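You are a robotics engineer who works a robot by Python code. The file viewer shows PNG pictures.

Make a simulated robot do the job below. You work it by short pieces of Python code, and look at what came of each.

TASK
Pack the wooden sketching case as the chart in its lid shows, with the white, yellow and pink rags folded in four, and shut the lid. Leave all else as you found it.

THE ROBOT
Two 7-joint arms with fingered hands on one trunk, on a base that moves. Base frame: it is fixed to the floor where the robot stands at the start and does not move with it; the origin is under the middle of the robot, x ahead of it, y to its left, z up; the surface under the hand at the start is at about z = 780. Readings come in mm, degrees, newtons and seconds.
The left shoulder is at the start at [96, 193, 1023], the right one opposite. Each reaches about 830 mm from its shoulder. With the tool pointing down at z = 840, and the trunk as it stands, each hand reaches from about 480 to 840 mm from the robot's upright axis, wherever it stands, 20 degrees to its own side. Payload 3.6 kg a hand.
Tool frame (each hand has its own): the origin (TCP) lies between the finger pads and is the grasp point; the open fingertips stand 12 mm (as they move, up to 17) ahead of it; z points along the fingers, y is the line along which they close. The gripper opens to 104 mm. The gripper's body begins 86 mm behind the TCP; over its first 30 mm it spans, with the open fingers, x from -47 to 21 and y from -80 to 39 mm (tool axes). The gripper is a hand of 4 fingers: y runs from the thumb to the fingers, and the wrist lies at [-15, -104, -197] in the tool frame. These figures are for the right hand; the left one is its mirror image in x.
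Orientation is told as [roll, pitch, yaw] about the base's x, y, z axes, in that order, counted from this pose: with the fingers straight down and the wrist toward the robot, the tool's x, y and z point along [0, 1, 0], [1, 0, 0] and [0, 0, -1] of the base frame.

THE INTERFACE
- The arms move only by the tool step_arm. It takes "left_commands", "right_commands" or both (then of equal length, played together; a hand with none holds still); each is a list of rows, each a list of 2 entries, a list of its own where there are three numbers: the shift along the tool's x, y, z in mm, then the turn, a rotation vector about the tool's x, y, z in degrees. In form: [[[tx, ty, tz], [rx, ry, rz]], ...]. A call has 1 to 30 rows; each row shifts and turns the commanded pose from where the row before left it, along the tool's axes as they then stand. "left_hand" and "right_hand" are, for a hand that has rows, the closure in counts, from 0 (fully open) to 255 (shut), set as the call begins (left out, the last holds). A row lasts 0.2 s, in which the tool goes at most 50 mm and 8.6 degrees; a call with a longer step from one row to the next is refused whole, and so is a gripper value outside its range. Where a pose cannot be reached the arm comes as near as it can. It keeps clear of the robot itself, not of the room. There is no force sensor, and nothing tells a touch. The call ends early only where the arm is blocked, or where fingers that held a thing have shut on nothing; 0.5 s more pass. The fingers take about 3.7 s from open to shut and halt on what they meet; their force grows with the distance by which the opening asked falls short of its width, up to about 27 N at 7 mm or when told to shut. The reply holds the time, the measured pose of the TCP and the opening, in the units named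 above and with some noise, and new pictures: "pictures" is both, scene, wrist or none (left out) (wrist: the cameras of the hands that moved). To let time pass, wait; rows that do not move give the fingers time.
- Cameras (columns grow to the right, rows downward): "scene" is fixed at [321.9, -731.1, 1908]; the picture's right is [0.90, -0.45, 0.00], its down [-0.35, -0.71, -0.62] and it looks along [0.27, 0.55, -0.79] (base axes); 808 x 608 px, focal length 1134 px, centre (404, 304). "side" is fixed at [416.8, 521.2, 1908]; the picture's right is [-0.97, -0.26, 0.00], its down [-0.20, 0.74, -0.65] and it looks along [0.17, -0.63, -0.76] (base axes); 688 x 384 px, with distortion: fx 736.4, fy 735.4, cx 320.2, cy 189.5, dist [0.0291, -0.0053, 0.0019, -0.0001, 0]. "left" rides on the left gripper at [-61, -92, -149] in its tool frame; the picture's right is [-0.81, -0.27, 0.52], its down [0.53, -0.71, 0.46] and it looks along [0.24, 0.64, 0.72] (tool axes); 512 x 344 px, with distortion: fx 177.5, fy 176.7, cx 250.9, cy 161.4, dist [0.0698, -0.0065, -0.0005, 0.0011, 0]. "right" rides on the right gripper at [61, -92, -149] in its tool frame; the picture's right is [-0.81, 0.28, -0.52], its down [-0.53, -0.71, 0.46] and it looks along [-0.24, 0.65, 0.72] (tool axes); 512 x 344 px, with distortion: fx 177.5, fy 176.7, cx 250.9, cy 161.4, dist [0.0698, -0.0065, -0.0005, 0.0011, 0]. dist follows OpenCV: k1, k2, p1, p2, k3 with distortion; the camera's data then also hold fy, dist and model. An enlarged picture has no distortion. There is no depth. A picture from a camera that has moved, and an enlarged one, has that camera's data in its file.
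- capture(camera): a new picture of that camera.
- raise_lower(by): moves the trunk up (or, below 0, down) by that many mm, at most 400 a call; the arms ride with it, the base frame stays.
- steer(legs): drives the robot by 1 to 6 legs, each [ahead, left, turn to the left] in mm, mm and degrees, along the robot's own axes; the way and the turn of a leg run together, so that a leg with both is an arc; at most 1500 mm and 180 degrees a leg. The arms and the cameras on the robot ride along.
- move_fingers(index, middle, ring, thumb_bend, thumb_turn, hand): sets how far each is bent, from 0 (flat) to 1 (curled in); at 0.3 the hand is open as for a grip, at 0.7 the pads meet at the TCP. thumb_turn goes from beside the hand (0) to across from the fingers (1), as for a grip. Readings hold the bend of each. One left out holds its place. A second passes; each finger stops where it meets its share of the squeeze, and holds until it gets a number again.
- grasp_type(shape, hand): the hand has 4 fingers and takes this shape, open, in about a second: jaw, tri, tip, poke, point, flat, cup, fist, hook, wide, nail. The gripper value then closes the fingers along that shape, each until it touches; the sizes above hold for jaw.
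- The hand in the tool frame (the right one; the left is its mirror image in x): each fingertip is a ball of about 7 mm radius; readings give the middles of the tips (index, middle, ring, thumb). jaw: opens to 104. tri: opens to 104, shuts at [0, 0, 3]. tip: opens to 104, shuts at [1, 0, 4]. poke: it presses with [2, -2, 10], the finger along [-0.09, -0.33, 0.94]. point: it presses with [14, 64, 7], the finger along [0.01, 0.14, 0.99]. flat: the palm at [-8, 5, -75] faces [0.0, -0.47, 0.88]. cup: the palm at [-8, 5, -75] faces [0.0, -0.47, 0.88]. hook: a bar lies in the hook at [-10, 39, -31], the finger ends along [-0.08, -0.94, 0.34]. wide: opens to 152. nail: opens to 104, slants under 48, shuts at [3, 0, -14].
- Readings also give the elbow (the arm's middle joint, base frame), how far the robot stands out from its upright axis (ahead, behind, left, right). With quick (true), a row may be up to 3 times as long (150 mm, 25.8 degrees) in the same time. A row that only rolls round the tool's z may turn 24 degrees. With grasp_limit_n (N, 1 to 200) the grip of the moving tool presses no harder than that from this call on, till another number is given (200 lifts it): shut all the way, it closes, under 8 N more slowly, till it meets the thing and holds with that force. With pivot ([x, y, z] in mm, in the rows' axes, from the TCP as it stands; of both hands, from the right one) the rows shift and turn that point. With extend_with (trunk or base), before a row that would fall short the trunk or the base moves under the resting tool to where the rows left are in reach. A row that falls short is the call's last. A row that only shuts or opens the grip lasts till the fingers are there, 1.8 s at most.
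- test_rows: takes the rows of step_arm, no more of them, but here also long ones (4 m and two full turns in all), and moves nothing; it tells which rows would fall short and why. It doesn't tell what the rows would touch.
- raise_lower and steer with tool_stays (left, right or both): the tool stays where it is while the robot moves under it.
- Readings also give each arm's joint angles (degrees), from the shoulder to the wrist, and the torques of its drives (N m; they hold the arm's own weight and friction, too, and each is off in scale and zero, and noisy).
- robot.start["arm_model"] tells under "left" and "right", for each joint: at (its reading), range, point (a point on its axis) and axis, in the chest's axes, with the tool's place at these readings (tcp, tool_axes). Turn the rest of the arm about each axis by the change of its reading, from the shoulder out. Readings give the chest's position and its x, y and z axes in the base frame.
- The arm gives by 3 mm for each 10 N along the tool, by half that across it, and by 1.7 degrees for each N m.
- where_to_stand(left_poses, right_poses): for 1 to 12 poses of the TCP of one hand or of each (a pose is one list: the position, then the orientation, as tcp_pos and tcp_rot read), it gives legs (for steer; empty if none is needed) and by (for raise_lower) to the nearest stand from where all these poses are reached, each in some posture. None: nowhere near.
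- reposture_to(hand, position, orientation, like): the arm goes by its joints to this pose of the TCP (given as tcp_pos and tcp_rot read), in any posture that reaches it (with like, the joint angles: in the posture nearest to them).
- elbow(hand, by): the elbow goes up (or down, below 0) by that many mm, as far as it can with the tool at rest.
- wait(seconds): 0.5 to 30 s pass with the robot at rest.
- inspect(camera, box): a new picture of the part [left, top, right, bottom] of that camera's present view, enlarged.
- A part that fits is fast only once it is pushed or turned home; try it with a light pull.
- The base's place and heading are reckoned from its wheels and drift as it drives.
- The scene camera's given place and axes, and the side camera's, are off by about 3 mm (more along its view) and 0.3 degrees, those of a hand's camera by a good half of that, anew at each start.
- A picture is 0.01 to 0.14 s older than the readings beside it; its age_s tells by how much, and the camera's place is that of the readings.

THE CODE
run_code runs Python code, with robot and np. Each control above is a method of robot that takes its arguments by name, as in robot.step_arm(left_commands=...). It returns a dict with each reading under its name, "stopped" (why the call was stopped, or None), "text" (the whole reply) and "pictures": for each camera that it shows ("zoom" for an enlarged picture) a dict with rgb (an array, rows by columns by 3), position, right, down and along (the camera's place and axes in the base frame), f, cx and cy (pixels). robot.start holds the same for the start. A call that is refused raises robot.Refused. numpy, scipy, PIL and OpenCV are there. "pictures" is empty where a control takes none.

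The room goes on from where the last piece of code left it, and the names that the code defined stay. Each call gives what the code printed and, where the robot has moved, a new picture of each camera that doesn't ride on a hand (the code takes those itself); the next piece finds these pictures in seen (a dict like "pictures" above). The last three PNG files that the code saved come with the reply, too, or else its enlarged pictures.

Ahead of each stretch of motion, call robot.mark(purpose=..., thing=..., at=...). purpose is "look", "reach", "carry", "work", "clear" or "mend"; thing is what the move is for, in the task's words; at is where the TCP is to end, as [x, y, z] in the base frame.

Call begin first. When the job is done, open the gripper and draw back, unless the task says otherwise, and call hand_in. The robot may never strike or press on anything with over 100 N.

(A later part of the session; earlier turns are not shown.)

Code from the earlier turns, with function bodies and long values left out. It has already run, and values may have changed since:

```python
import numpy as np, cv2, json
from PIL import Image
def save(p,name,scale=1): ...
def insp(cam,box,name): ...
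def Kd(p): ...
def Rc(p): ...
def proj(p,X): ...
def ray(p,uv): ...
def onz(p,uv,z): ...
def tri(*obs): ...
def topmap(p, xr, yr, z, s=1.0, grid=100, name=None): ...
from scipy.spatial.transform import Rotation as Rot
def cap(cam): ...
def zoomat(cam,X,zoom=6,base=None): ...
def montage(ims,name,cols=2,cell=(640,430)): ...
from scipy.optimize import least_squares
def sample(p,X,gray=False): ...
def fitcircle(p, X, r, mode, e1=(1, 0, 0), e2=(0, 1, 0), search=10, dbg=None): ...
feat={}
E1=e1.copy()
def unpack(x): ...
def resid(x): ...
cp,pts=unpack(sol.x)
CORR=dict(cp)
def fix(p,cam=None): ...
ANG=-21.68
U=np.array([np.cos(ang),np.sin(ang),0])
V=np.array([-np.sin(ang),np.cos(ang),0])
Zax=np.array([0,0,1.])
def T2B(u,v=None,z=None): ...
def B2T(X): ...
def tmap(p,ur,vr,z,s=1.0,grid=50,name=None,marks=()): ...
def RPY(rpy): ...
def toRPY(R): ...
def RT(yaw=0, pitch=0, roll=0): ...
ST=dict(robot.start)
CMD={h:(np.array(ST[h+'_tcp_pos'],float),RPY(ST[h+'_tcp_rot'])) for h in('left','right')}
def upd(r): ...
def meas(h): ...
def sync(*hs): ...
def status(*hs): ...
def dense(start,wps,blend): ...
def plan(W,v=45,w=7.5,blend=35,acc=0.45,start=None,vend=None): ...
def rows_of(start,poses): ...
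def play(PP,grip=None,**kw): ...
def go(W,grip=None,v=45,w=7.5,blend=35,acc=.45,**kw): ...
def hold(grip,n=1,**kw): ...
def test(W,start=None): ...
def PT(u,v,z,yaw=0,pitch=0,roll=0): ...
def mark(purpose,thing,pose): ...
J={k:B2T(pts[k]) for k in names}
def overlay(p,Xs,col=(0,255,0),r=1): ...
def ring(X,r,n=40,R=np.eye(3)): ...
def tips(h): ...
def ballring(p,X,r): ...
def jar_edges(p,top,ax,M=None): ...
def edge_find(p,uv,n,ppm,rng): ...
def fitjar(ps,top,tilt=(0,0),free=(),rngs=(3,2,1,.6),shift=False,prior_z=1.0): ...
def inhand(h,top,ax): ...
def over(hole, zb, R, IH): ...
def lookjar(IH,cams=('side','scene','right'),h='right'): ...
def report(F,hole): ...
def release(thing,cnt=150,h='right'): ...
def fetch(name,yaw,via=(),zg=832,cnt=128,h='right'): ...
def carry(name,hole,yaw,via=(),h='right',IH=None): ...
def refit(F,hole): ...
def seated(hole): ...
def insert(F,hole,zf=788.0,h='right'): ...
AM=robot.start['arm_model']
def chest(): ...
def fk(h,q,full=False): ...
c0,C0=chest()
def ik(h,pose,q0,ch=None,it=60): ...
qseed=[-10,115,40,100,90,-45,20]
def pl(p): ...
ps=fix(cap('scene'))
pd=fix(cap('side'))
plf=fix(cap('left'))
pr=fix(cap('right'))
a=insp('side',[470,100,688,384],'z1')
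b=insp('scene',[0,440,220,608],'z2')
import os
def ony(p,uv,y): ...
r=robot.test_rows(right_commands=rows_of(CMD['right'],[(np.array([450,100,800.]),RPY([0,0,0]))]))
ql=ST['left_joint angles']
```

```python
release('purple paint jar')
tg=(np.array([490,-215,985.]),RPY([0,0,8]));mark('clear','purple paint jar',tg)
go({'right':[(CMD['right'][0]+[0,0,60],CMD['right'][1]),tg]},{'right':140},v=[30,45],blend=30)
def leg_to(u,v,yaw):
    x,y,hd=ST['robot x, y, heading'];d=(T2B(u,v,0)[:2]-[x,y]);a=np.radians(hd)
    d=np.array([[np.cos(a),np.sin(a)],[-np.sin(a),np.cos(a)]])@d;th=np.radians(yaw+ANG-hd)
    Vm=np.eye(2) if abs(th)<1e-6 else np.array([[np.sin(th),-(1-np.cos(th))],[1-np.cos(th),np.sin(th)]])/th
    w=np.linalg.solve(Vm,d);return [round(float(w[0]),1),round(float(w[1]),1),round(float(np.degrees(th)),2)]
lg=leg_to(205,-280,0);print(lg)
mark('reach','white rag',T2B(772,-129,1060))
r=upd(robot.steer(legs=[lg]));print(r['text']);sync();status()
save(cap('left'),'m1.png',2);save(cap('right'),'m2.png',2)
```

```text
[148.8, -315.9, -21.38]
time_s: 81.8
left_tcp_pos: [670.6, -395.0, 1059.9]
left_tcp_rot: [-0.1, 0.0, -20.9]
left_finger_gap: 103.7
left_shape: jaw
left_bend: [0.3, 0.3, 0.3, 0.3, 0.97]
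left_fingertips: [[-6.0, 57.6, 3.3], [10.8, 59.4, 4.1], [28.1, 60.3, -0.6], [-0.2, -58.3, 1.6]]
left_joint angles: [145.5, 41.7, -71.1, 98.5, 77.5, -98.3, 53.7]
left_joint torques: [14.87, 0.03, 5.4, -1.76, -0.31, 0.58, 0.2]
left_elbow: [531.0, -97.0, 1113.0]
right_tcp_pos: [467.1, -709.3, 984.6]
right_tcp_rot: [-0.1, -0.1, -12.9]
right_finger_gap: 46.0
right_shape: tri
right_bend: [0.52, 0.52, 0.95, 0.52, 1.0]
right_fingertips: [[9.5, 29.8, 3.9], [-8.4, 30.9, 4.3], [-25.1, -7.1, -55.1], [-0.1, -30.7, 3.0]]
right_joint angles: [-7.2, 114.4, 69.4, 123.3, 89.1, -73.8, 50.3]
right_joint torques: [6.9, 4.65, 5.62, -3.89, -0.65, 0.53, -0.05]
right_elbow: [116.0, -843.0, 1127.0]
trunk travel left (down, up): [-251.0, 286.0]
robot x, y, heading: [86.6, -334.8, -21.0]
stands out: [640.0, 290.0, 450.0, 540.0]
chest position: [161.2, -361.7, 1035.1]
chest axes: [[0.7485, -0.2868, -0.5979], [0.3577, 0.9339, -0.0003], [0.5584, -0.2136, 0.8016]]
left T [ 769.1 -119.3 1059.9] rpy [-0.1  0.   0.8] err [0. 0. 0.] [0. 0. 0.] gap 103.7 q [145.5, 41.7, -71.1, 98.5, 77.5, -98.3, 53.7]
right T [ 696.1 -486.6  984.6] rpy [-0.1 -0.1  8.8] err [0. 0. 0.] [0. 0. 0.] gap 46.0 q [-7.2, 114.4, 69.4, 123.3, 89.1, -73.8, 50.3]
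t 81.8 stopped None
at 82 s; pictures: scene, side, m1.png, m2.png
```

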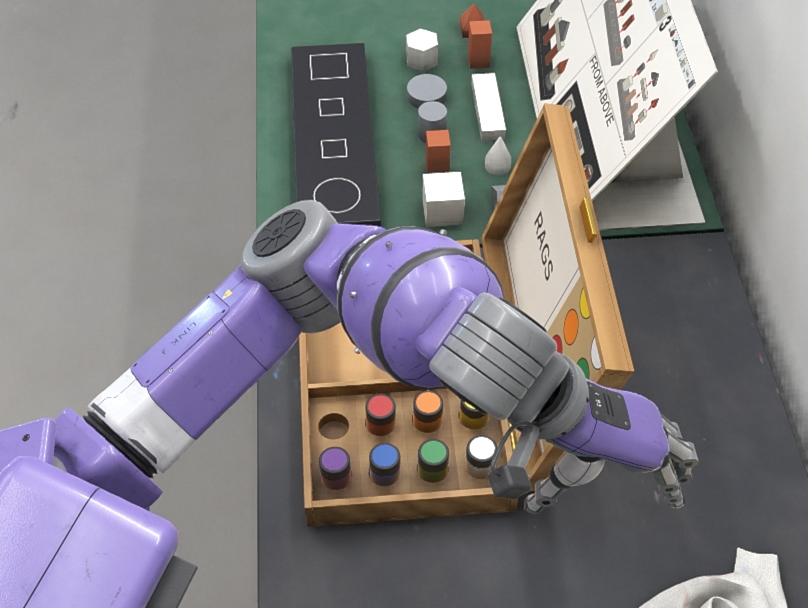

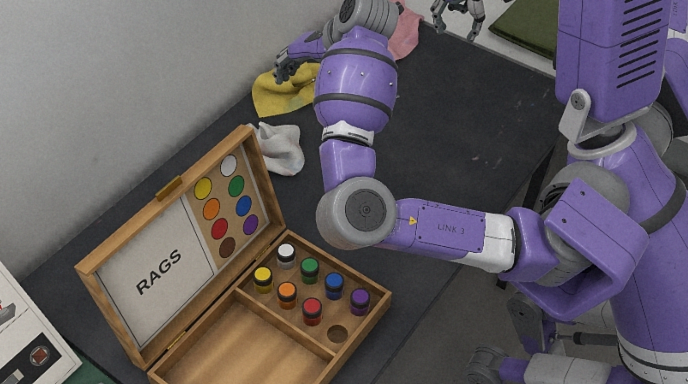

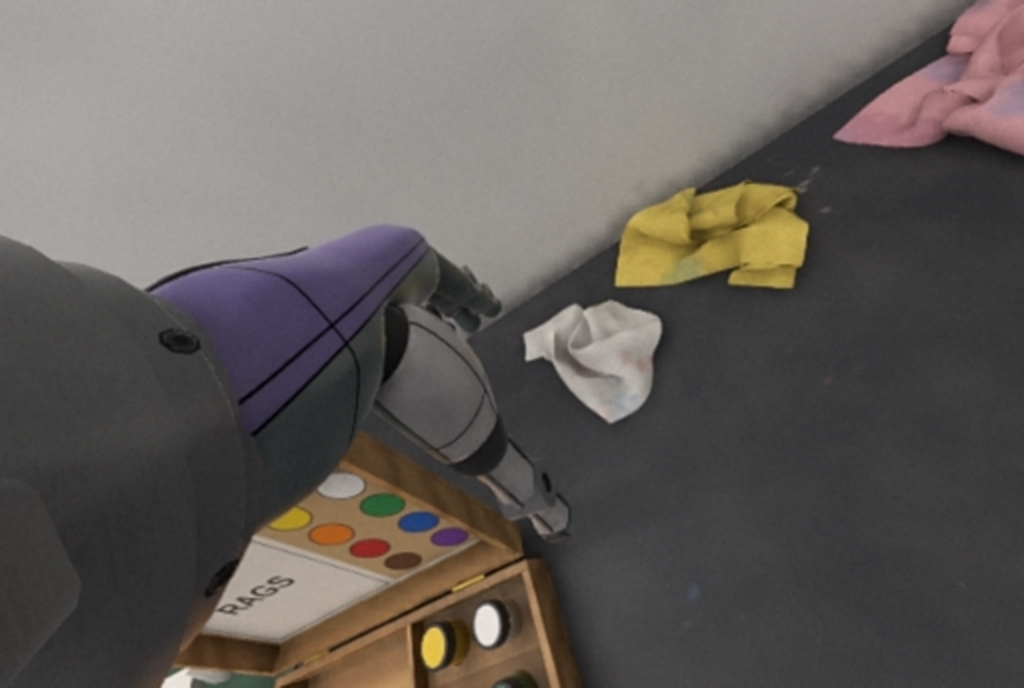

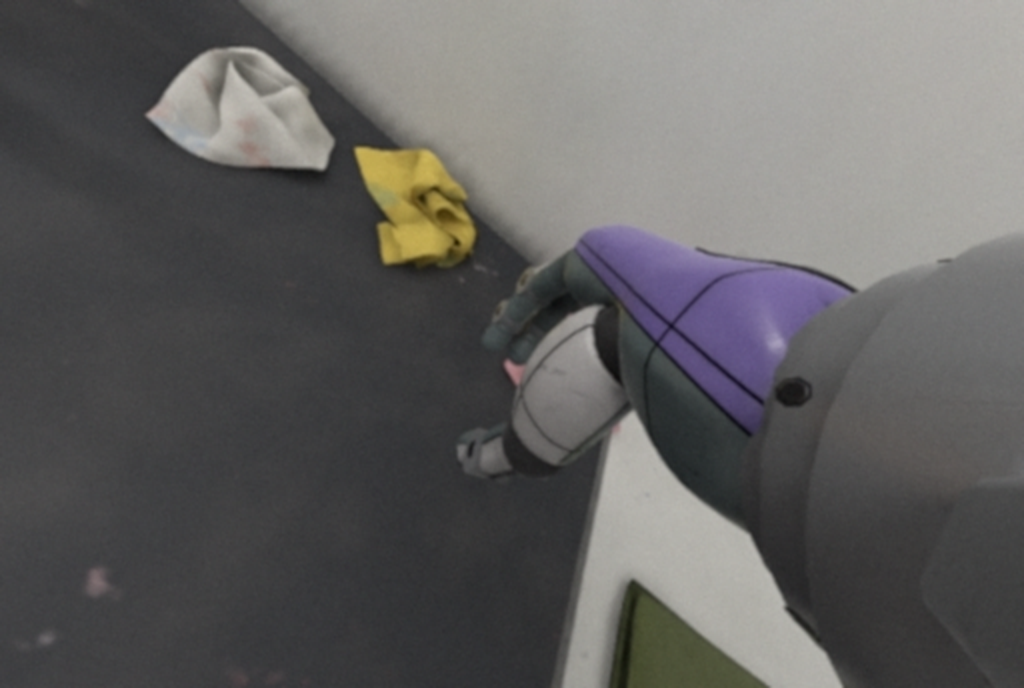

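```python
O=np.zeros(3);DR=np.eye(3);DT=np.zeros(3)   # told = DR@fixed+DT
U0=U.copy();V0=V.copy();ANG0=ANG;pts0={k:v.copy() for k,v in pts.items()}
def T2B(u,v=None,z=None):
    if v is None: u,v,z=u
    return DT+U*u+V*v+Zax*z
def B2T(X): X=np.asarray(X,float)-DT;return np.stack([X@U,X@V,X[...,2]],-1)
def vecT(X): return np.array([X@U,X@V,X[2]])
def setdrift(dx,dy,dz,th):
    global DR,DT,U,V,ANG,pts
    DR=Rot.from_euler('z',th,degrees=True).as_matrix();DT=np.array([dx,dy,dz]);U=DR@U0;V=DR@V0;ANG=ANG0+th
    pts={k:DR@v+DT for k,v in pts0.items()}
def fix(p,cam=None):
    if p.get('fixed'): return p
    cam=cam or p['cam'];q=dict(p);c=CORR[cam];R=Rc(p)
    pos=np.array(p['position'])+R.T@c[:3];R2=Rot.from_rotvec(c[3:]).as_matrix()@R
    if cam in('scene','side'): pos=DR@pos+DT;R2=R2@DR.T
    q['position']=pos;q['right'],q['down'],q['along']=R2;q['cam']=cam;q['fixed']=True;return q
def status(*hs):
    for h in (hs or('left','right')):
        p,R=meas(h);e=p-CMD[h][0];a=np.degrees(Rot.from_matrix(R@CMD[h][1].T).as_rotvec())
        rp=toRPY(R);rp[2]-=ANG
        print(h,'T',B2T(p).round(1),'rpy',rp.round(1),'err',vecT(e).round(1),a.round(1),'gap',ST[h+'_finger_gap'],'q',ST[h+'_joint angles'],'elb',B2T(ST[h+'_elbow']).round())
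    print('t',ST['time_s'],'stopped',ST['stopped'])
def tmap(p,ur,vr,z,s=1.0,grid=50,name=None,marks=()):
    us=ur[1]-np.arange(int((ur[1]-ur[0])*s))/s;vs=vr[1]-np.arange(int((vr[1]-vr[0])*s))/s
    Vv,Uu=np.meshgrid(vs,us)
    uv=proj(p,DT+Uu[...,None]*U+Vv[...,None]*V+z*Zax).astype(np.float32)
    im=np.ascontiguousarray(cv2.remap(np.asarray(p['rgb']).astype(np.uint8),uv[...,0],uv[...,1],cv2.INTER_CUBIC))
    if grid:
        ov=im.copy()
        gu=np.arange(np.ceil(ur[0]/grid)*grid,ur[1],grid);gv=np.arange(np.ceil(vr[0]/grid)*grid,vr[1],grid)
        for x in gu: r=int(round((ur[1]-x)*s));cv2.line(ov,(0,r),(im.shape[1],r),(0,255,255),1)
        for y in gv: c=int(round((vr[1]-y)*s));cv2.line(ov,(c,0),(c,im.shape[0]),(0,255,255),1)
        im=cv2.addWeighted(ov,0.22,im,0.78,0)
        for x in gu: r=int(round((ur[1]-x)*s));cv2.putText(im,str(int(x)),(2,r-2),0,0.4,(0,255,255),1)
        for y in gv: c=int(round((vr[1]-y)*s));cv2.putText(im,str(int(y)),(c+2,12),0,0.4,(0,255,255),1)
    for m in marks: cv2.circle(im,(int(round((vr[1]-m[1])*s)),int(round((ur[1]-m[0])*s))),4,(255,0,0),1)
    if name: Image.fromarray(im).save(name)
    return im
# jar tops as they now stand (fixed frame)
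for hole in['L2','L3','L4','R1','R2','R3','R4']:
    X=np.r_[pts0[hole][:2],842.2];Y,rr,ql=fitcircle(fix(zoomat('side',X,6)),X,13.4,-1,search=5);pts0['top'+hole]=Y;feat['top'+hole]=(Y,13.4,-1)
    print(hole,(B2T(Y)-J[hole]).round(1),ql)
setdrift(0,0,0,0)
def relocalize(h,search=12):
    base=cap(h);ob=[];dbg=[]
    for k in pts0:
        if not(k.startswith('ch') or k.startswith('top')): continue
        uv=proj(fix(base),pts[k])
        if not(12<uv[0]<500 and 12<uv[1]<332): continue
        q=fix(zoomat(h,pts[k],4,base))
        Y,rr,ql=fitcircle(q,pts[k],19.2,1,e1=DR@E1,e2=V,search=search,dbg=dbg) if k.startswith('ch') else fitcircle(q,pts[k],13.4,-1,search=search,dbg=dbg)
        print(k,vecT(Y-pts[k]).round(1),round(rr,2),round(ql,2))
        if ql>.75: ob.append((k,)+ray(q,proj(q,Y)))
    def f(x):
        R=Rot.from_euler('z',x[3],degrees=True).as_matrix()
        return np.concatenate([np.cross(R@pts0[k]+x[:3]-o,v)/.2 for k,o,v in ob]+[[x[2]/1.5,x[3]/1.]])
    s=least_squares(f,np.r_[DT,ANG-ANG0],loss='soft_l1');print(s.x.round(2),'rms',np.sqrt(np.mean(s.fun[:-2]**2))*.2);return s.x
x=relocalize('left',18)
```

```text
L2 [ 0.5 -0.4 36.4] 1.0
L3 [ 0.7 -0.5 36.4] 1.0
L4 [ 0.7 -0.1 36.3] 1.0
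R1 [-0.2 -0.5 36.4] 1.0
R2 [ 0.8 -0.4 36.4] 1.0
R3 [ 0.4 -0.1 36.4] 1.0
R4 [-0.2  0.4 36.4] 1.0
chL0 [-1.5  7.9 -5.7] 19.68 0.88
chL1 [-1.4  8.4 -5.1] 19.76 0.91
chL2 [  4.3 -18.5  16.1] 18.97 0.26
chL3 [-0.9  9.  -3.4] 20.0 0.57
chR0 [-1.3  6.7 -5. ] 19.6 0.87
chR1 [-1.1  6.6 -4.3] 19.6 0.92
chR2 [-1.   7.1 -3.7] 19.61 0.88
chR3 [ 3.9  7.6 14.4] 19.05 0.24
topL4 [-3.   2.2  0. ] 13.48 1.0
topR4 [-2.6  2.1  0. ] 13.48 1.0
[-3.23 -2.91 -0.13  0.51] rms 0.08390069409652129
at 82 s; pictures: 356_zoom.png, 357_zoom.png, 358_zoom.png
```

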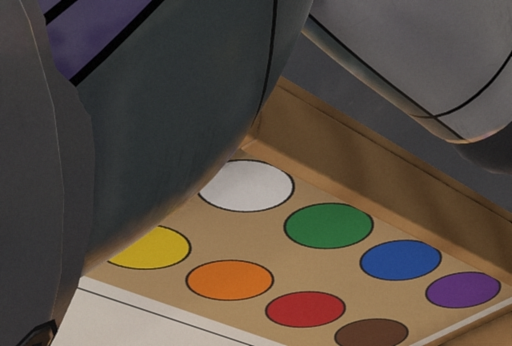

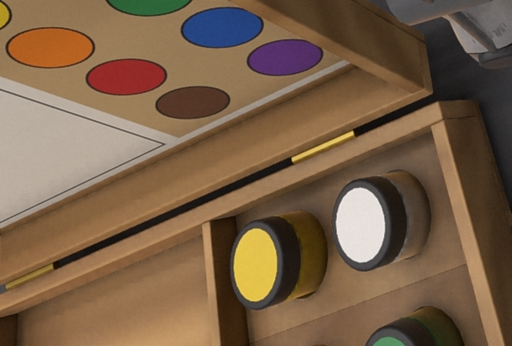

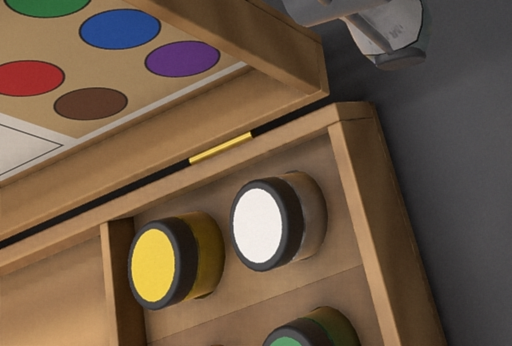

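```python
setdrift(*x)
X=T2B(915,-130,800)
A=fix(zoomat('left',X,3.6));B=fix(zoomat('right',X,3.6));C=fix(zoomat('side',X,6));D=fix(zoomat('scene',T2B(950,-90,800),4))
def show2(ps,name,s=2,cols=2):
    W=max(np.asarray(p['rgb']).shape[1] for p in ps);Hh=max(np.asarray(p['rgb']).shape[0] for p in ps)
    rows=(len(ps)+cols-1)//cols;M=Image.new('RGB',(int(W*s)*cols,int(Hh*s)*rows))
    for i,p in enumerate(ps):
        im=Image.fromarray(np.asarray(p['rgb']).astype(np.uint8));im=im.resize((int(im.width*s),int(im.height*s)),Image.LANCZOS);M.paste(im,((i%cols)*int(W*s),(i//cols)*int(Hh*s)))
    M.save(name)
def enh(p,g=1.0):
    im=np.asarray(p['rgb']).astype(np.uint8);lab=cv2.cvtColor(im,cv2.COLOR_RGB2LAB);lab[...,0]=cv2.createCLAHE(2.5,(4,4)).apply(lab[...,0]);q=dict(p);q['rgb']=cv2.cvtColor(lab,cv2.COLOR_LAB2RGB);return q
save(A,'m1.png',2);save(B,'m2.png',2);save(C,'m3.png',1.5)
```

```text
at 82 s; pictures: m1.png, m2.png, m3.png
```

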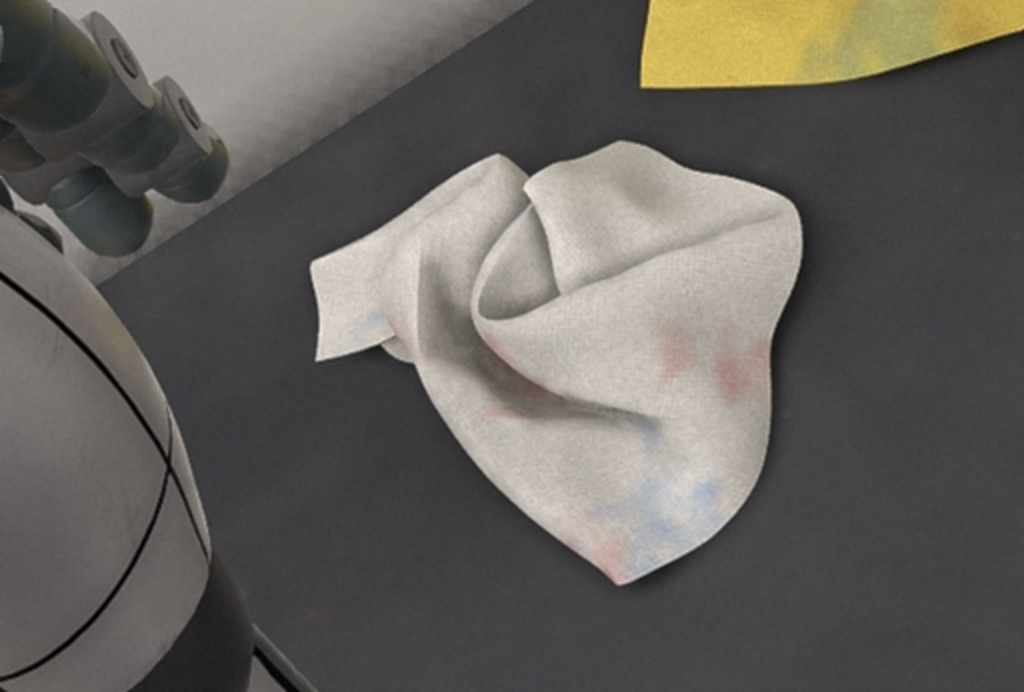

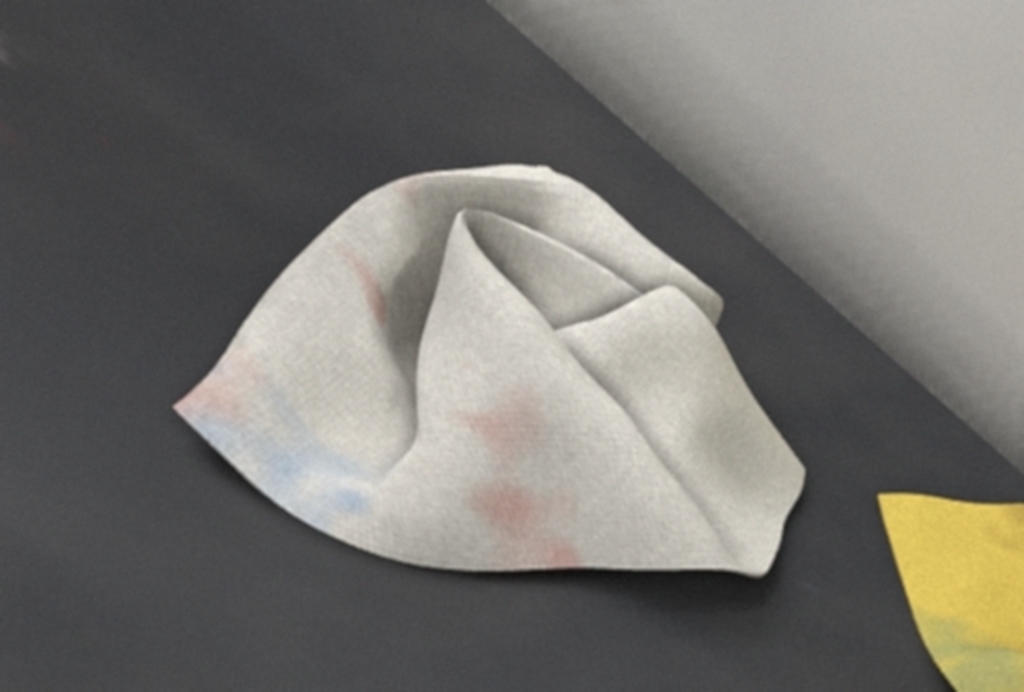

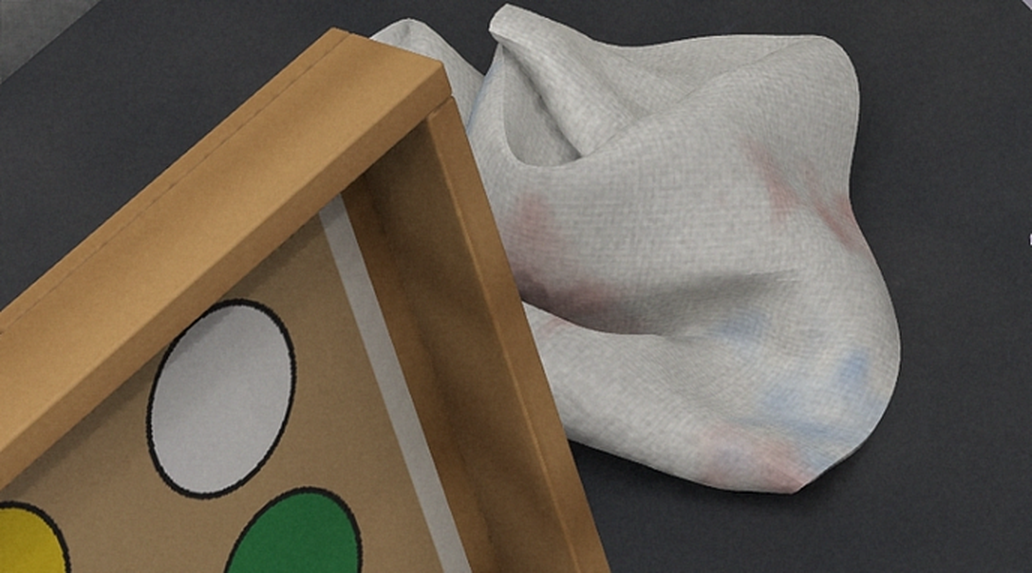

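```python
def px(x,y,s): return ((x+.5)/s-.5,(y+.5)/s-.5)
def T3(*obs):
    X,e=tri(*obs);print(B2T(X).round(1),e);return X
T3((A,px(621,585,2)),(B,px(174,406,2)),(C,px(796,492,1.5)))
print('yellow corner');T3((A,px(641,87,2)),(B,px(878,494,2)))
print('ridge');T3((A,px(478,318,2)),(B,px(463,210,2)),(C,px(520,162,1.5)))
print('peak');T3((A,px(526,186,2)),(B,px(668,287,2)),(C,px(492,25,1.5)))
print('right');T3((A,px(795,205,2)),(B,px(765,574,2)),(C,px(845,45,1.5)))
print('right2');T3((A,px(620,141,2)),(B,px(805,470,2)))
sc=fix(cap('scene'))
print('far corner');T3((A,px(317,360,2)),(sc,(737.5,548)))
print('far corner2');T3((A,px(311,262,2)),(sc,(777.5,555)))
A2=fix(zoomat('left',T2B(980,-80,790),6));A3=fix(zoomat('left',T2B(850,-130,790),6));D=fix(zoomat('scene',T2B(980,-80,790),6));B2=fix(zoomat('right',T2B(900,-180,790),6))
montage([enh(A2),enh(D),enh(A3),enh(B2)],'m1.png',cell=(700,470))
```

```text
[ 827.5 -118.5  792.3] [1.4, 0.8, 0.8]
yellow corner
[ 996.3 -214.6  784.5] [0.2, 0.2]
ridge
[ 910.1 -125.3  840.1] [0.6, 0.9, 1.4]
peak
[ 948.6 -160.   834.7] [0.6, 0.5, 0.3]
right
[ 907.9 -232.7  800. ] [2.2, 4.1, 5.2]
right2
[ 978.5 -196.7  786.1] [0.2, 0.2]
far corner
[965.3 -51.1 785.3] [0.2, 0.2]
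far corner2
[1001.6  -67.4  795.6] [0.4, 0.4]
at 82 s; pictures: m1.png
```

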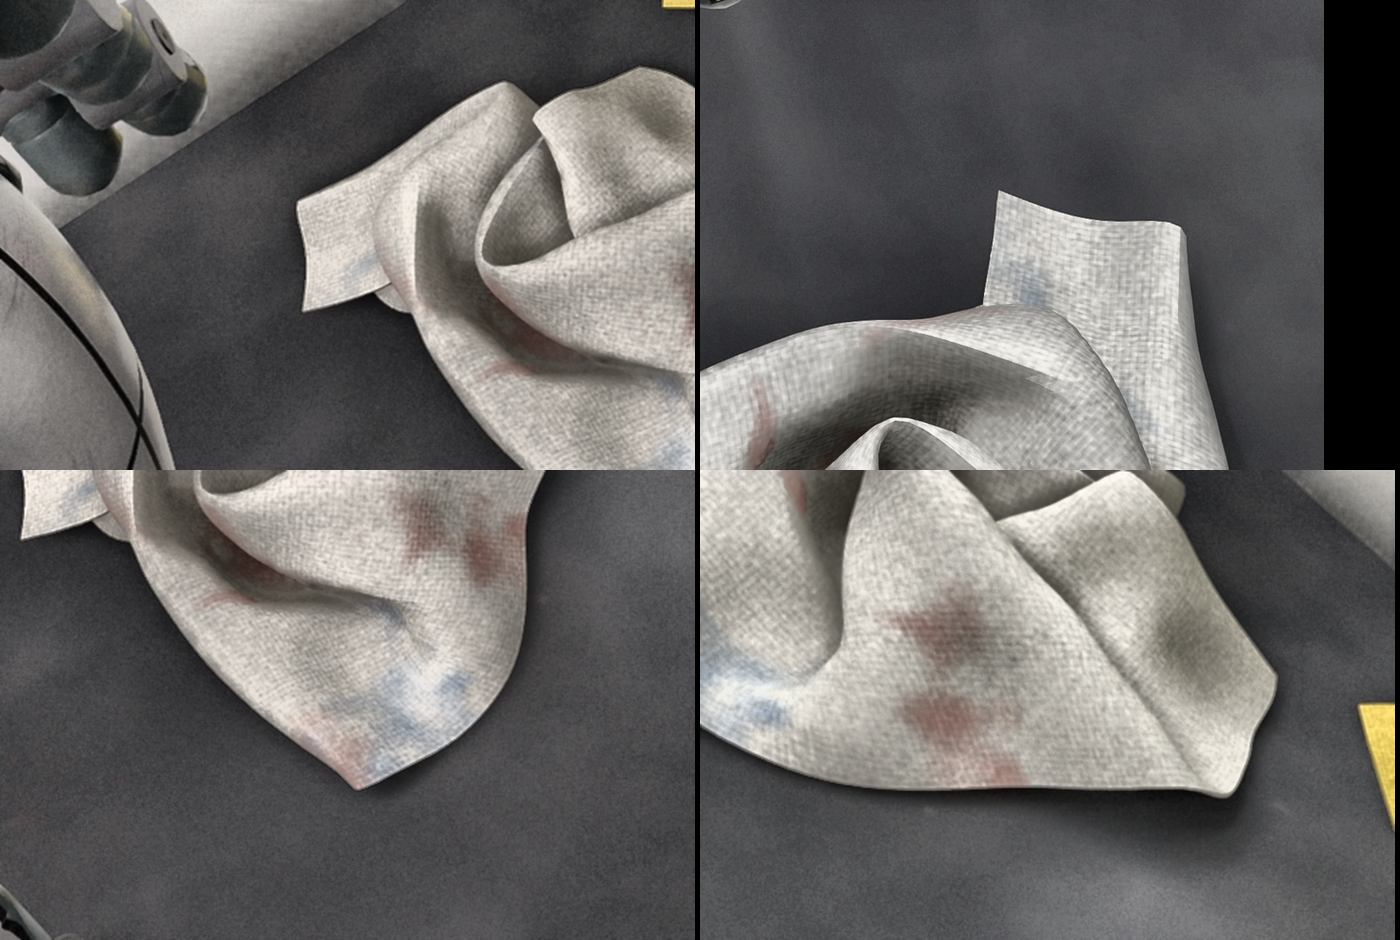

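```python
def lid_dist(Xt):
    # Xt in table coords; lid as a leaning box
    s,c=np.sin(np.radians(15)),np.cos(np.radians(15));d=Xt-np.array([739,0,830])
    a=d[...,0]*s+d[...,2]*c;b=d[...,0]*c-d[...,2]*s
    e=np.stack([np.maximum(0,np.maximum(-a,a-240)),np.maximum(0,np.maximum(-b,b-30)),np.maximum(0,np.maximum(12-Xt[...,1],Xt[...,1]-373))],-1)
    return np.linalg.norm(e,axis=-1)
def spheres(h,q):
    c,C=chest();p,R,ax,pt=fk(h,q,True);pt=pt@C.T+c;p=C@p+c;R=C@R;m=1 if h=='right' else -1
    S=[(pt[1]+(pt[3]-pt[1])*t,48) for t in(.2,.4,.6,.8,1)]
    S+=[(pt[3]+(pt[5]-pt[3])*t,r) for t,r in((.2,45),(.35,50),(.5,57),(.65,55),(.8,42),(1,46))]
    for x,y,z,r in[(-15,-104,-197,46),(-15,-80,-160,42),(-13,-45,-120,38),(-12,-10,-95,36),(-12,18,-70,34),(0,-48,-75,20),(61,-92,-149,24),(35,-100,-175,15),(-10,35,-35,25),(0,-30,-30,14)]:
        S.append((p+R@np.array([m*x,y,z]),r))
    return np.array([s[0] for s in S]),np.array([s[1] for s in S])
def simpath(PP,q0=None):
    q={h:np.array((q0 or {}).get(h,ST[h+'_joint angles']),float) for h in('left','right')};N=len(next(iter(PP.values())));worst=0;ml=1e9;ma=1e9;mw=1e9
    for i in range(N):
        for h in PP:
            q[h],e=ik(h,PP[h][i],q[h],it=25);worst=max(worst,e)
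        S={h:spheres(h,q[h]) for h in q}
        for h in PP:
            Tt=B2T(S[h][0]);ml=min(ml,(lid_dist(Tt)-S[h][1]).min());mw=min(mw,(1072-Tt[:,0]-S[h][1]).min())
        ma=min(ma,(np.linalg.norm(S['left'][0][:,None]-S['right'][0][None],axis=2)-S['left'][1][:,None]-S['right'][1][None]).min())
    return dict(ik=round(worst,1),lid=round(ml),arms=round(ma),wall=round(mw),q={h:q[h].round() for h in PP},elb={h:B2T(S[h][0][4]).round() for h in PP})
X,r=spheres('left',ST['left_joint angles'])
pd=fix(cap('side'));ps=fix(cap('scene'))
montage([overlay(p,np.concatenate([ballring(p,x,rr) for x,rr in zip(X,r)])) for p in(pd,ps)],'m1.png',cell=(700,520))
for yaw,pit in[(-30,0),(-15,0),(0,0),(15,0),(30,0),(0,-10),(30,-10),(45,-10)]:
    W={'left':[PT(940,-90,900,yaw,pit),PT(975,-66,860,yaw,pit),PT(975,-66,792,yaw,pit)]}
    print(yaw,pit,simpath(plan(W)),test(W).split('\n')[0][:150])
```

```text
-30 0 {'ik': 0, 'lid': -40, 'arms': 237, 'wall': 37, 'q': {'left': array([120.,  18., -69.,  22.,  89., -58., -32.])}, 'elb': {'left': array([602., -13., 996.])}} every row is in reach
-15 0 {'ik': 0, 'lid': -34, 'arms': 236, 'wall': 36, 'q': {'left': array([118.,  24., -75.,  40.,  76., -55.,  -0.])}, 'elb': {'left': array([592.,  21., 988.])}} every row is in reach
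0 0 {'ik': 0, 'lid': -17, 'arms': 235, 'wall': 37, 'q': {'left': array([119.,  25., -80.,  47.,  65., -56.,  25.])}, 'elb': {'left': array([591.,  24., 991.])}} every row is in reach
15 0 {'ik': 0, 'lid': 4, 'arms': 235, 'wall': 41, 'q': {'left': array([121.,  23., -83.,  47.,  57., -62.,  46.])}, 'elb': {'left': array([595.,  13., 995.])}} every row is in reach
30 0 {'ik': 0, 'lid': 25, 'arms': 234, 'wall': 47, 'q': {'left': array([122.,  18., -86.,  43.,  53., -68.,  61.])}, 'elb': {'left': array([ 603.,  -13., 1000.])}} every row is in reach
0 -10 {'ik': 0, 'lid': -16, 'arms': 235, 'wall': 44, 'q': {'left': array([117.,  33., -82.,  63.,  53., -49.,  40.])}, 'elb': {'left': array([572.,  63., 979.])}} every row is in reach
30 -10 {'ik': 0, 'lid': 29, 'arms': 233, 'wall': 52, 'q': {'left': array([121.,  23., -89.,  57.,  41., -68.,  75.])}, 'elb': {'left': array([594.,  15., 992.])}} every row is in reach
45 -10 {'ik': 0, 'lid': 55, 'arms': 232, 'wall': 59, 'q': {'left': array([122.,  15., -92.,  45.,  42., -76.,  84.])}, 'elb': {'left': array([606., -31., 996.])}} every row is in reach
at 82 s; pictures: scene, side, m1.png
```

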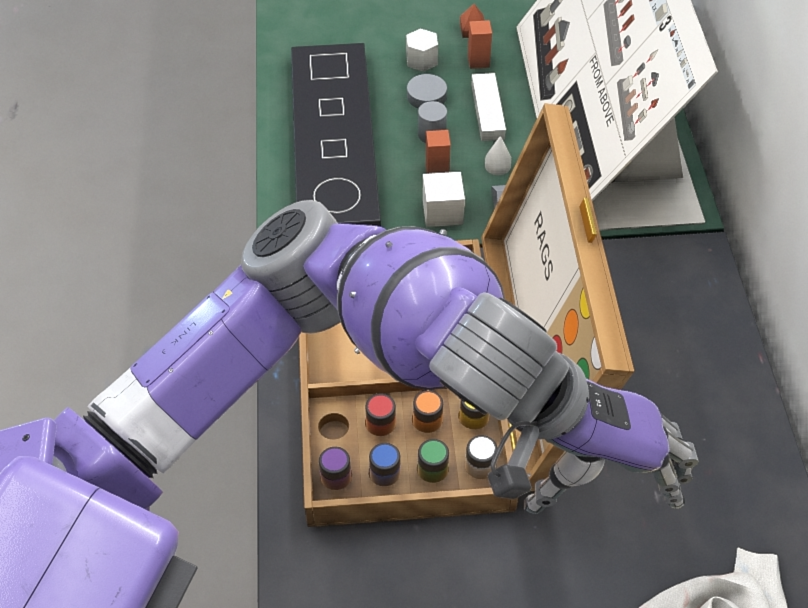

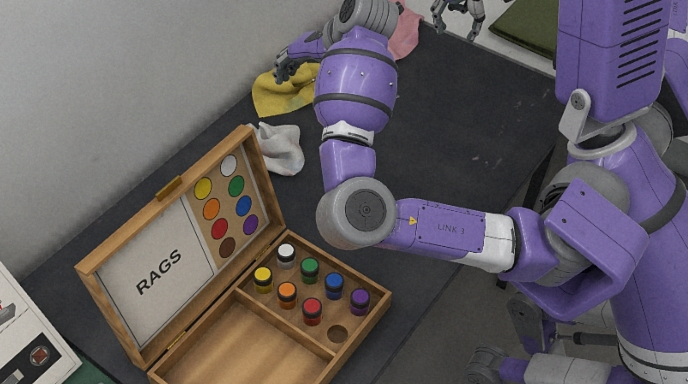

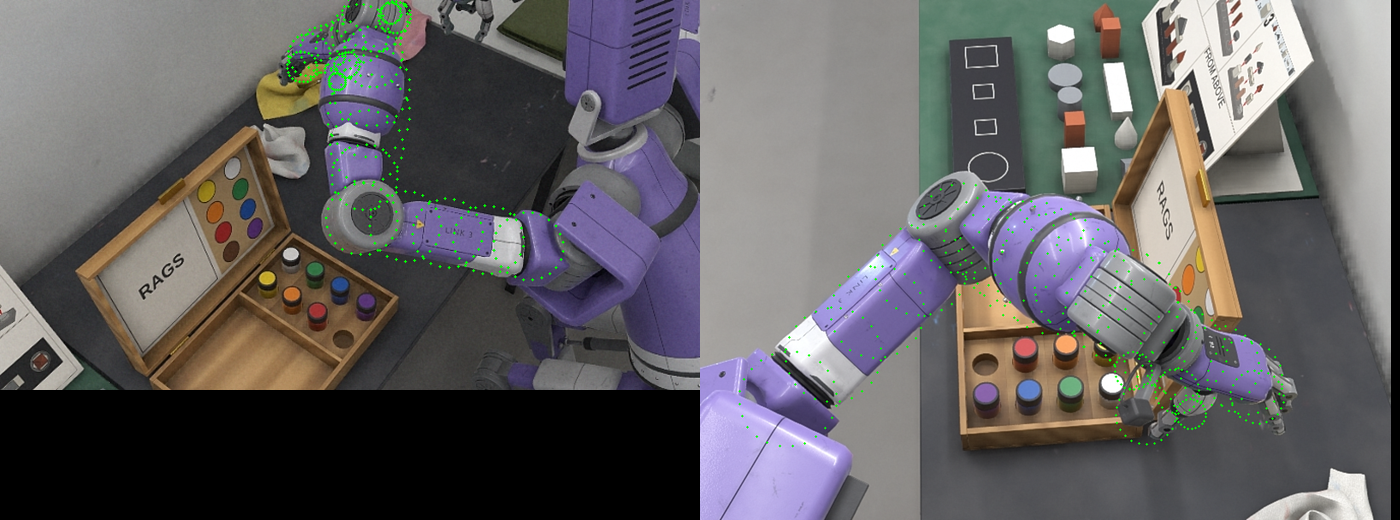

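```python
def spheres(h,q):
    c,C=chest();p,R,ax,pt=fk(h,q,True);pt=pt@C.T+c;p=C@p+c;R=C@R;m=1 if h=='right' else -1
    S=[(pt[1]+(pt[3]-pt[1])*t,48) for t in(.2,.4,.6,.8)]+[(pt[3],55)]
    d=pt[4]-pt[5];d/=np.linalg.norm(d)
    S+=[(pt[5]+d*s,r) for s,r in((240,40),(196,40),(135,58),(100,64),(60,50),(0,48))]
    for x,y,z,r in[(-15,-104,-197,46),(-15,-80,-160,42),(-13,-45,-120,38),(-12,-10,-95,36),(-12,18,-70,34),(0,-48,-75,20),(61,-92,-149,22),(35,-100,-175,15),(-8,30,-35,22),(0,-25,-30,14)]:
        S.append((p+R@np.array([m*x,y,z]),r))
    return np.array([s[0] for s in S]),np.array([s[1] for s in S])
def cnt(gap): return int(round(255*(1-gap/103)))
def check(W,**kw):
    PP=plan(W,**kw);s=simpath(PP);t=test({h:PP[h][::-1][::max(1,(len(PP[h])+29)//30)][::-1] for h in PP})
    t=' | '.join(l[:260] for l in t.split('\n') if 'fingertips' not in l);print(s,t);return s,t
tg=PT(974,-70,835,35)
W={'left':[PT(900,-125,960,25),PT(974,-72,880,35),tg]}
s,t=check(W);assert s['lid']>15 and t.startswith('every')
mark('reach','white rag',T2B(974,-70,792))
upd(robot.grasp_type(shape='tip',hand='left'))
go(W,{'left':cnt(28)},v=[40,35,20]);status('left');print(ST['left_fingertips'])
print(simpath({'left':[CMD['left']]}))
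A=fix(zoomat('left',T2B(974,-70,795),3));D=fix(zoomat('scene',T2B(974,-70,810),4))
montage([A,D],'m1.png',cell=(700,520))
```

```text
{'ik': 0, 'lid': 22, 'arms': 237, 'wall': 56, 'q': {'left': array([126.,  16., -86.,  41.,  54., -74.,  64.])}, 'elb': {'left': array([ 606.,  -24., 1023.])}} every row is in reach
left T [974.8 -70.8 834.9] rpy [-0.2 -0.1 34.9] err [ 0.8 -0.8 -0.1] [-0.2 -0.1 -0.1] gap 27.3 q [125.6, 16.0, -83.6, 41.1, 52.1, -74.7, 63.2] elb [ 607.  -24. 1019.]
t 85.9 stopped None
[[-0.2, 21.8, 3.6], [9.4, -4.0, -46.3], [25.7, -7.0, -55.3], [-1.0, -22.2, 2.9]]
{'ik': 0, 'lid': 22, 'arms': 332, 'wall': 56, 'q': {'left': array([126.,  16., -84.,  41.,  52., -75.,  63.])}, 'elb': {'left': array([ 606.,  -24., 1019.])}}
at 86 s; pictures: scene, side, m1.png
```

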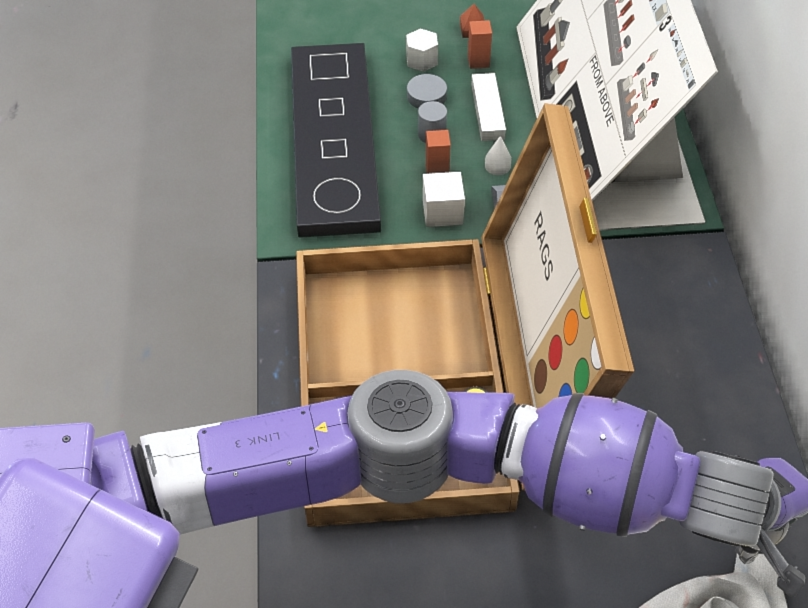

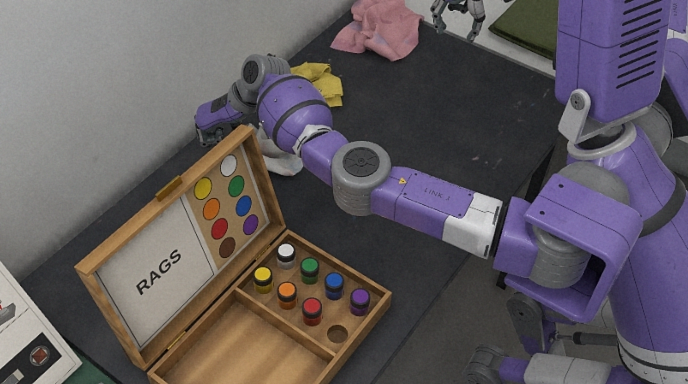

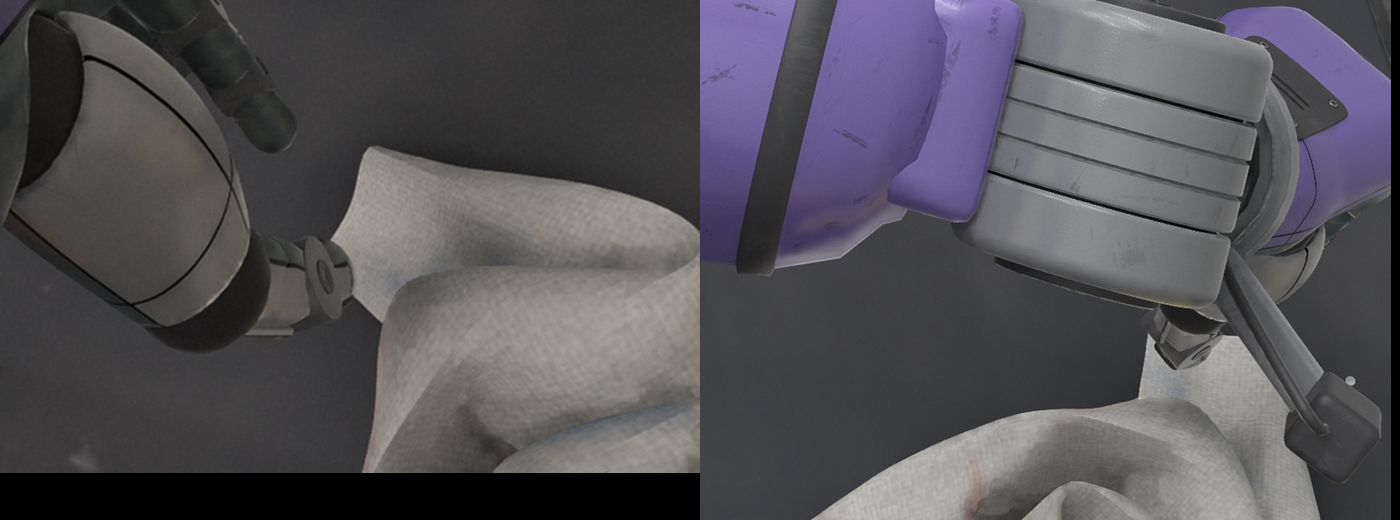

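```python
def landing(h,pose,tipsT=None,z=783):
    tp=np.array(ST[h+'_fingertips'])[[0,3]] if tipsT is None else np.array(tipsT)
    X=pose[0]+tp@pose[1].T;print(B2T(X).round(1));return np.concatenate([ring(np.r_[x[:2],z],7,16) for x in X]+[ring(np.r_[x[:2],z],.5,4) for x in X])
L=landing('left',PT(974,-68,792,35))
o=overlay(A,np.concatenate([L,T2B(965.3,-51.1,785.3)[None],T2B(1001.6,-67.4,795.6)[None]]));o2=overlay(D,L)
montage([o,o2],'m1.png',cell=(700,520))
```

```text
[[992.  -55.7 788.4]
 [956.4 -81.6 789.1]]
at 86 s; pictures: m1.png
```

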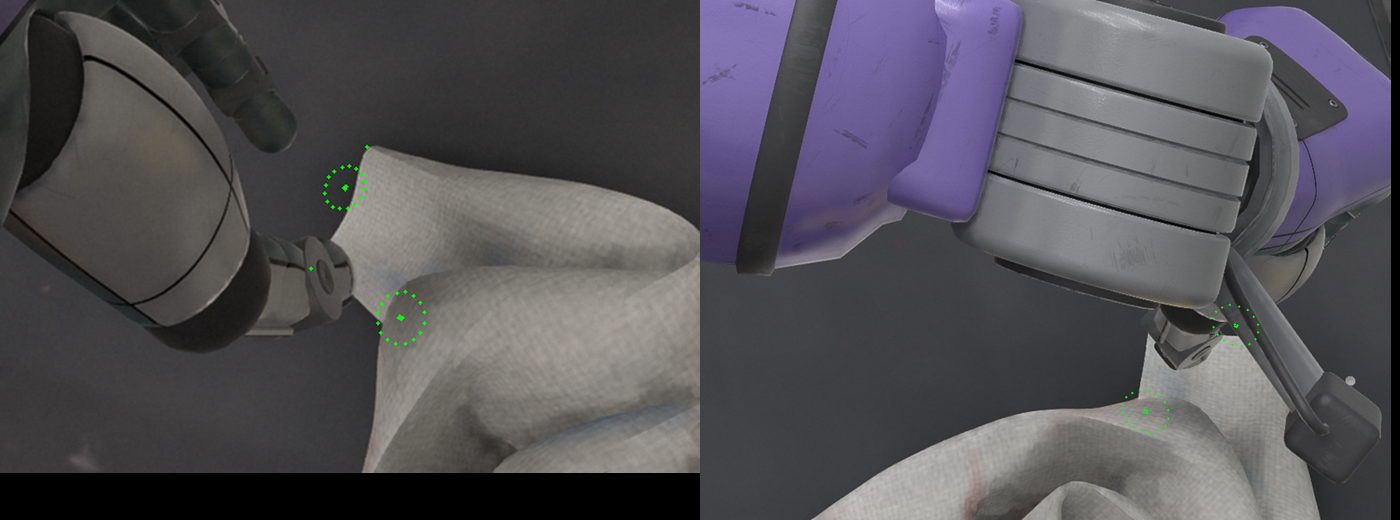

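```python
q0=np.array(ST['left_joint torques'])
go({'left':[PT(975,-65.5,812,33),PT(975,-65.5,791.5,33)]},v=[20,10],blend=5);status('left');print(ST['left_fingertips'],np.array(ST['left_joint torques'])-q0)
A=fix(zoomat('left',T2B(974,-66,790),4))
hold({'left':255},grasp_limit_n=15);status('left');print(ST['left_fingertips'],np.array(ST['left_joint torques'])-q0)
A2=fix(zoomat('left',T2B(974,-66,790),4));D=fix(zoomat('scene',T2B(974,-70,800),6))
montage([A,A2,D],'m1.png',cell=(700,470))
```

```text
left T [975.1 -66.6 793.5] rpy [-0.2 -0.1 33. ] err [ 0.1 -1.1  2. ] [-0.2 -0.1 -0. ] gap 27.7 q [122.1, 16.8, -86.0, 41.2, 52.5, -69.4, 63.7] elb [ 604.  -19. 1001.]
t 87.3 stopped None
[[-0.2, 21.8, 3.6], [9.4, -4.0, -46.3], [25.7, -7.0, -55.3], [-1.0, -22.2, 2.9]] [-2.79 -0.75 -0.3  -0.98  0.28 -0.03 -0.1 ]
left T [975.5 -66.7 793.5] rpy [-0.2 -0.1 33. ] err [ 0.5 -1.2  2. ] [-0.2 -0.1 -0. ] gap 0.0 q [122.1, 16.8, -86.0, 41.1, 52.5, -69.3, 63.6] elb [ 604.  -20. 1001.]
t 89.6 stopped None
[[-1.9, 1.9, 4.3], [9.6, -2.3, -53.3], [25.3, -6.7, -60.8], [2.6, -5.5, 4.2]] [-2.35  0.13 -0.63 -0.72  0.18 -0.28 -0.07]
at 90 s; pictures: scene, side, m1.png
```

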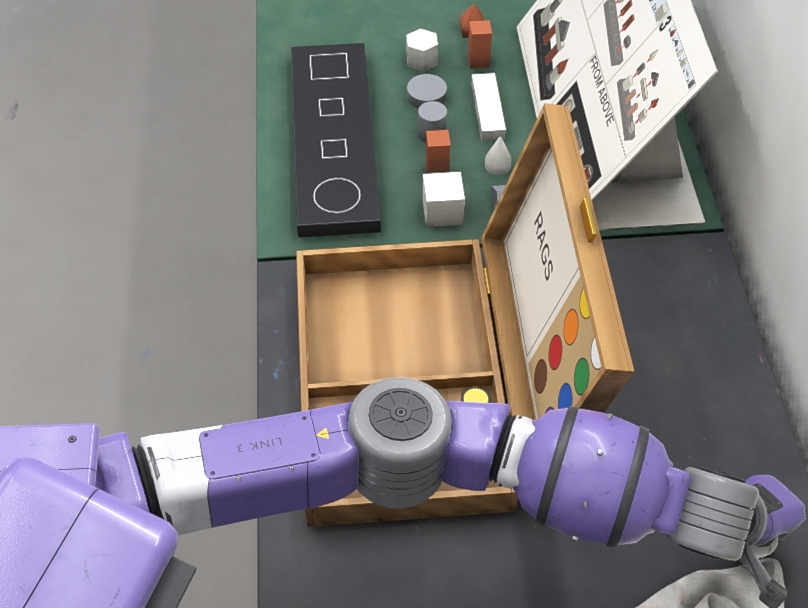

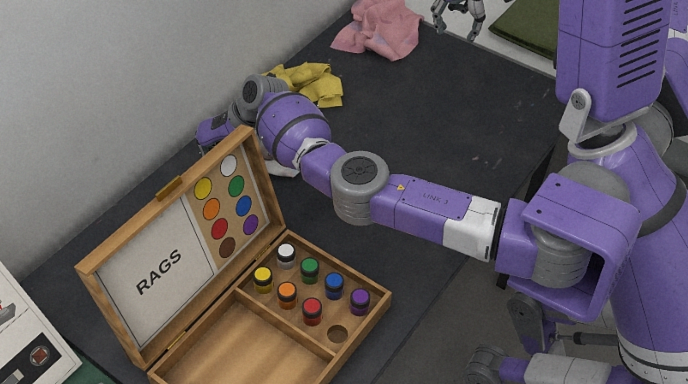

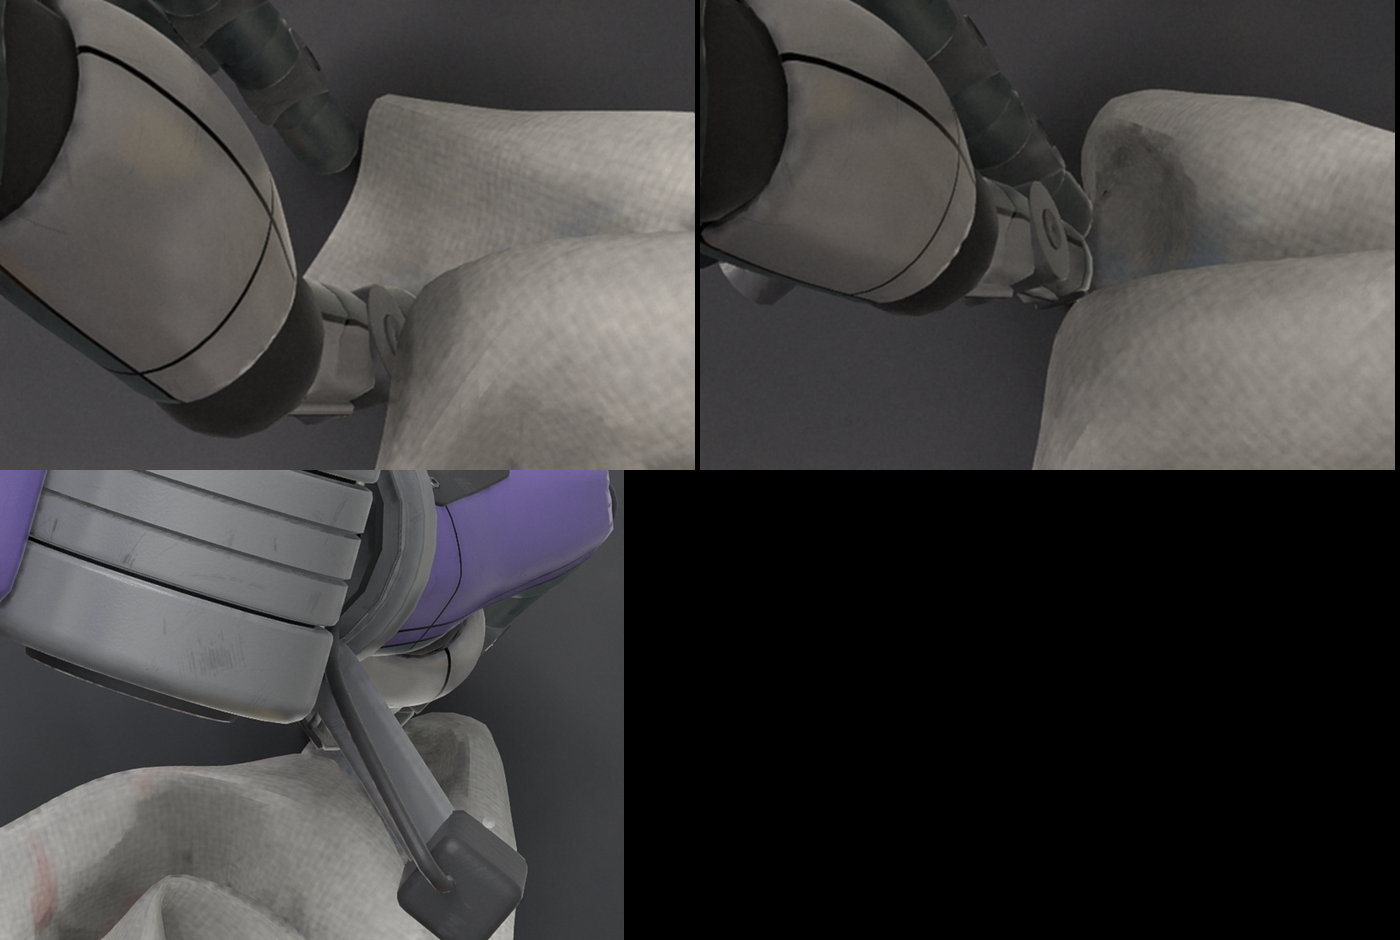

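```python
mark('work','white rag',T2B(740,-230,1130))
W={'left':[PT(972,-68,830,33),PT(945,-90,880,30)]};s,t=check(W)
go(W,v=[20,30]);status('left');print(ST['left_fingertips'])
A=fix(zoomat('left',CMD['left'][0]-[0,0,30],2));B=fix(zoomat('right',CMD['left'][0]-[0,0,40],4))
montage([A,B],'m1.png',cell=(700,470))
```

```text
{'ik': 0, 'lid': 14, 'arms': 305, 'wall': 55, 'q': {'left': array([130.,  23., -84.,  58.,  55., -81.,  66.])}, 'elb': {'left': array([ 596.,   11., 1042.])}} every row is in reach
left T [945.6 -90.1 880.4] rpy [ 0.  -0.2 30. ] err [ 0.6 -0.1  0.4] [ 0.  -0.2 -0. ] gap 0.0 q [129.7, 22.7, -84.5, 58.0, 55.1, -81.1, 65.7] elb [ 596.   11. 1042.]
t 91.5 stopped None
[[-2.0, 2.9, 2.7], [9.7, -4.3, -50.8], [25.4, -7.3, -59.1], [2.3, -8.1, 3.2]]
at 94 s; pictures: scene, side, m1.png
```

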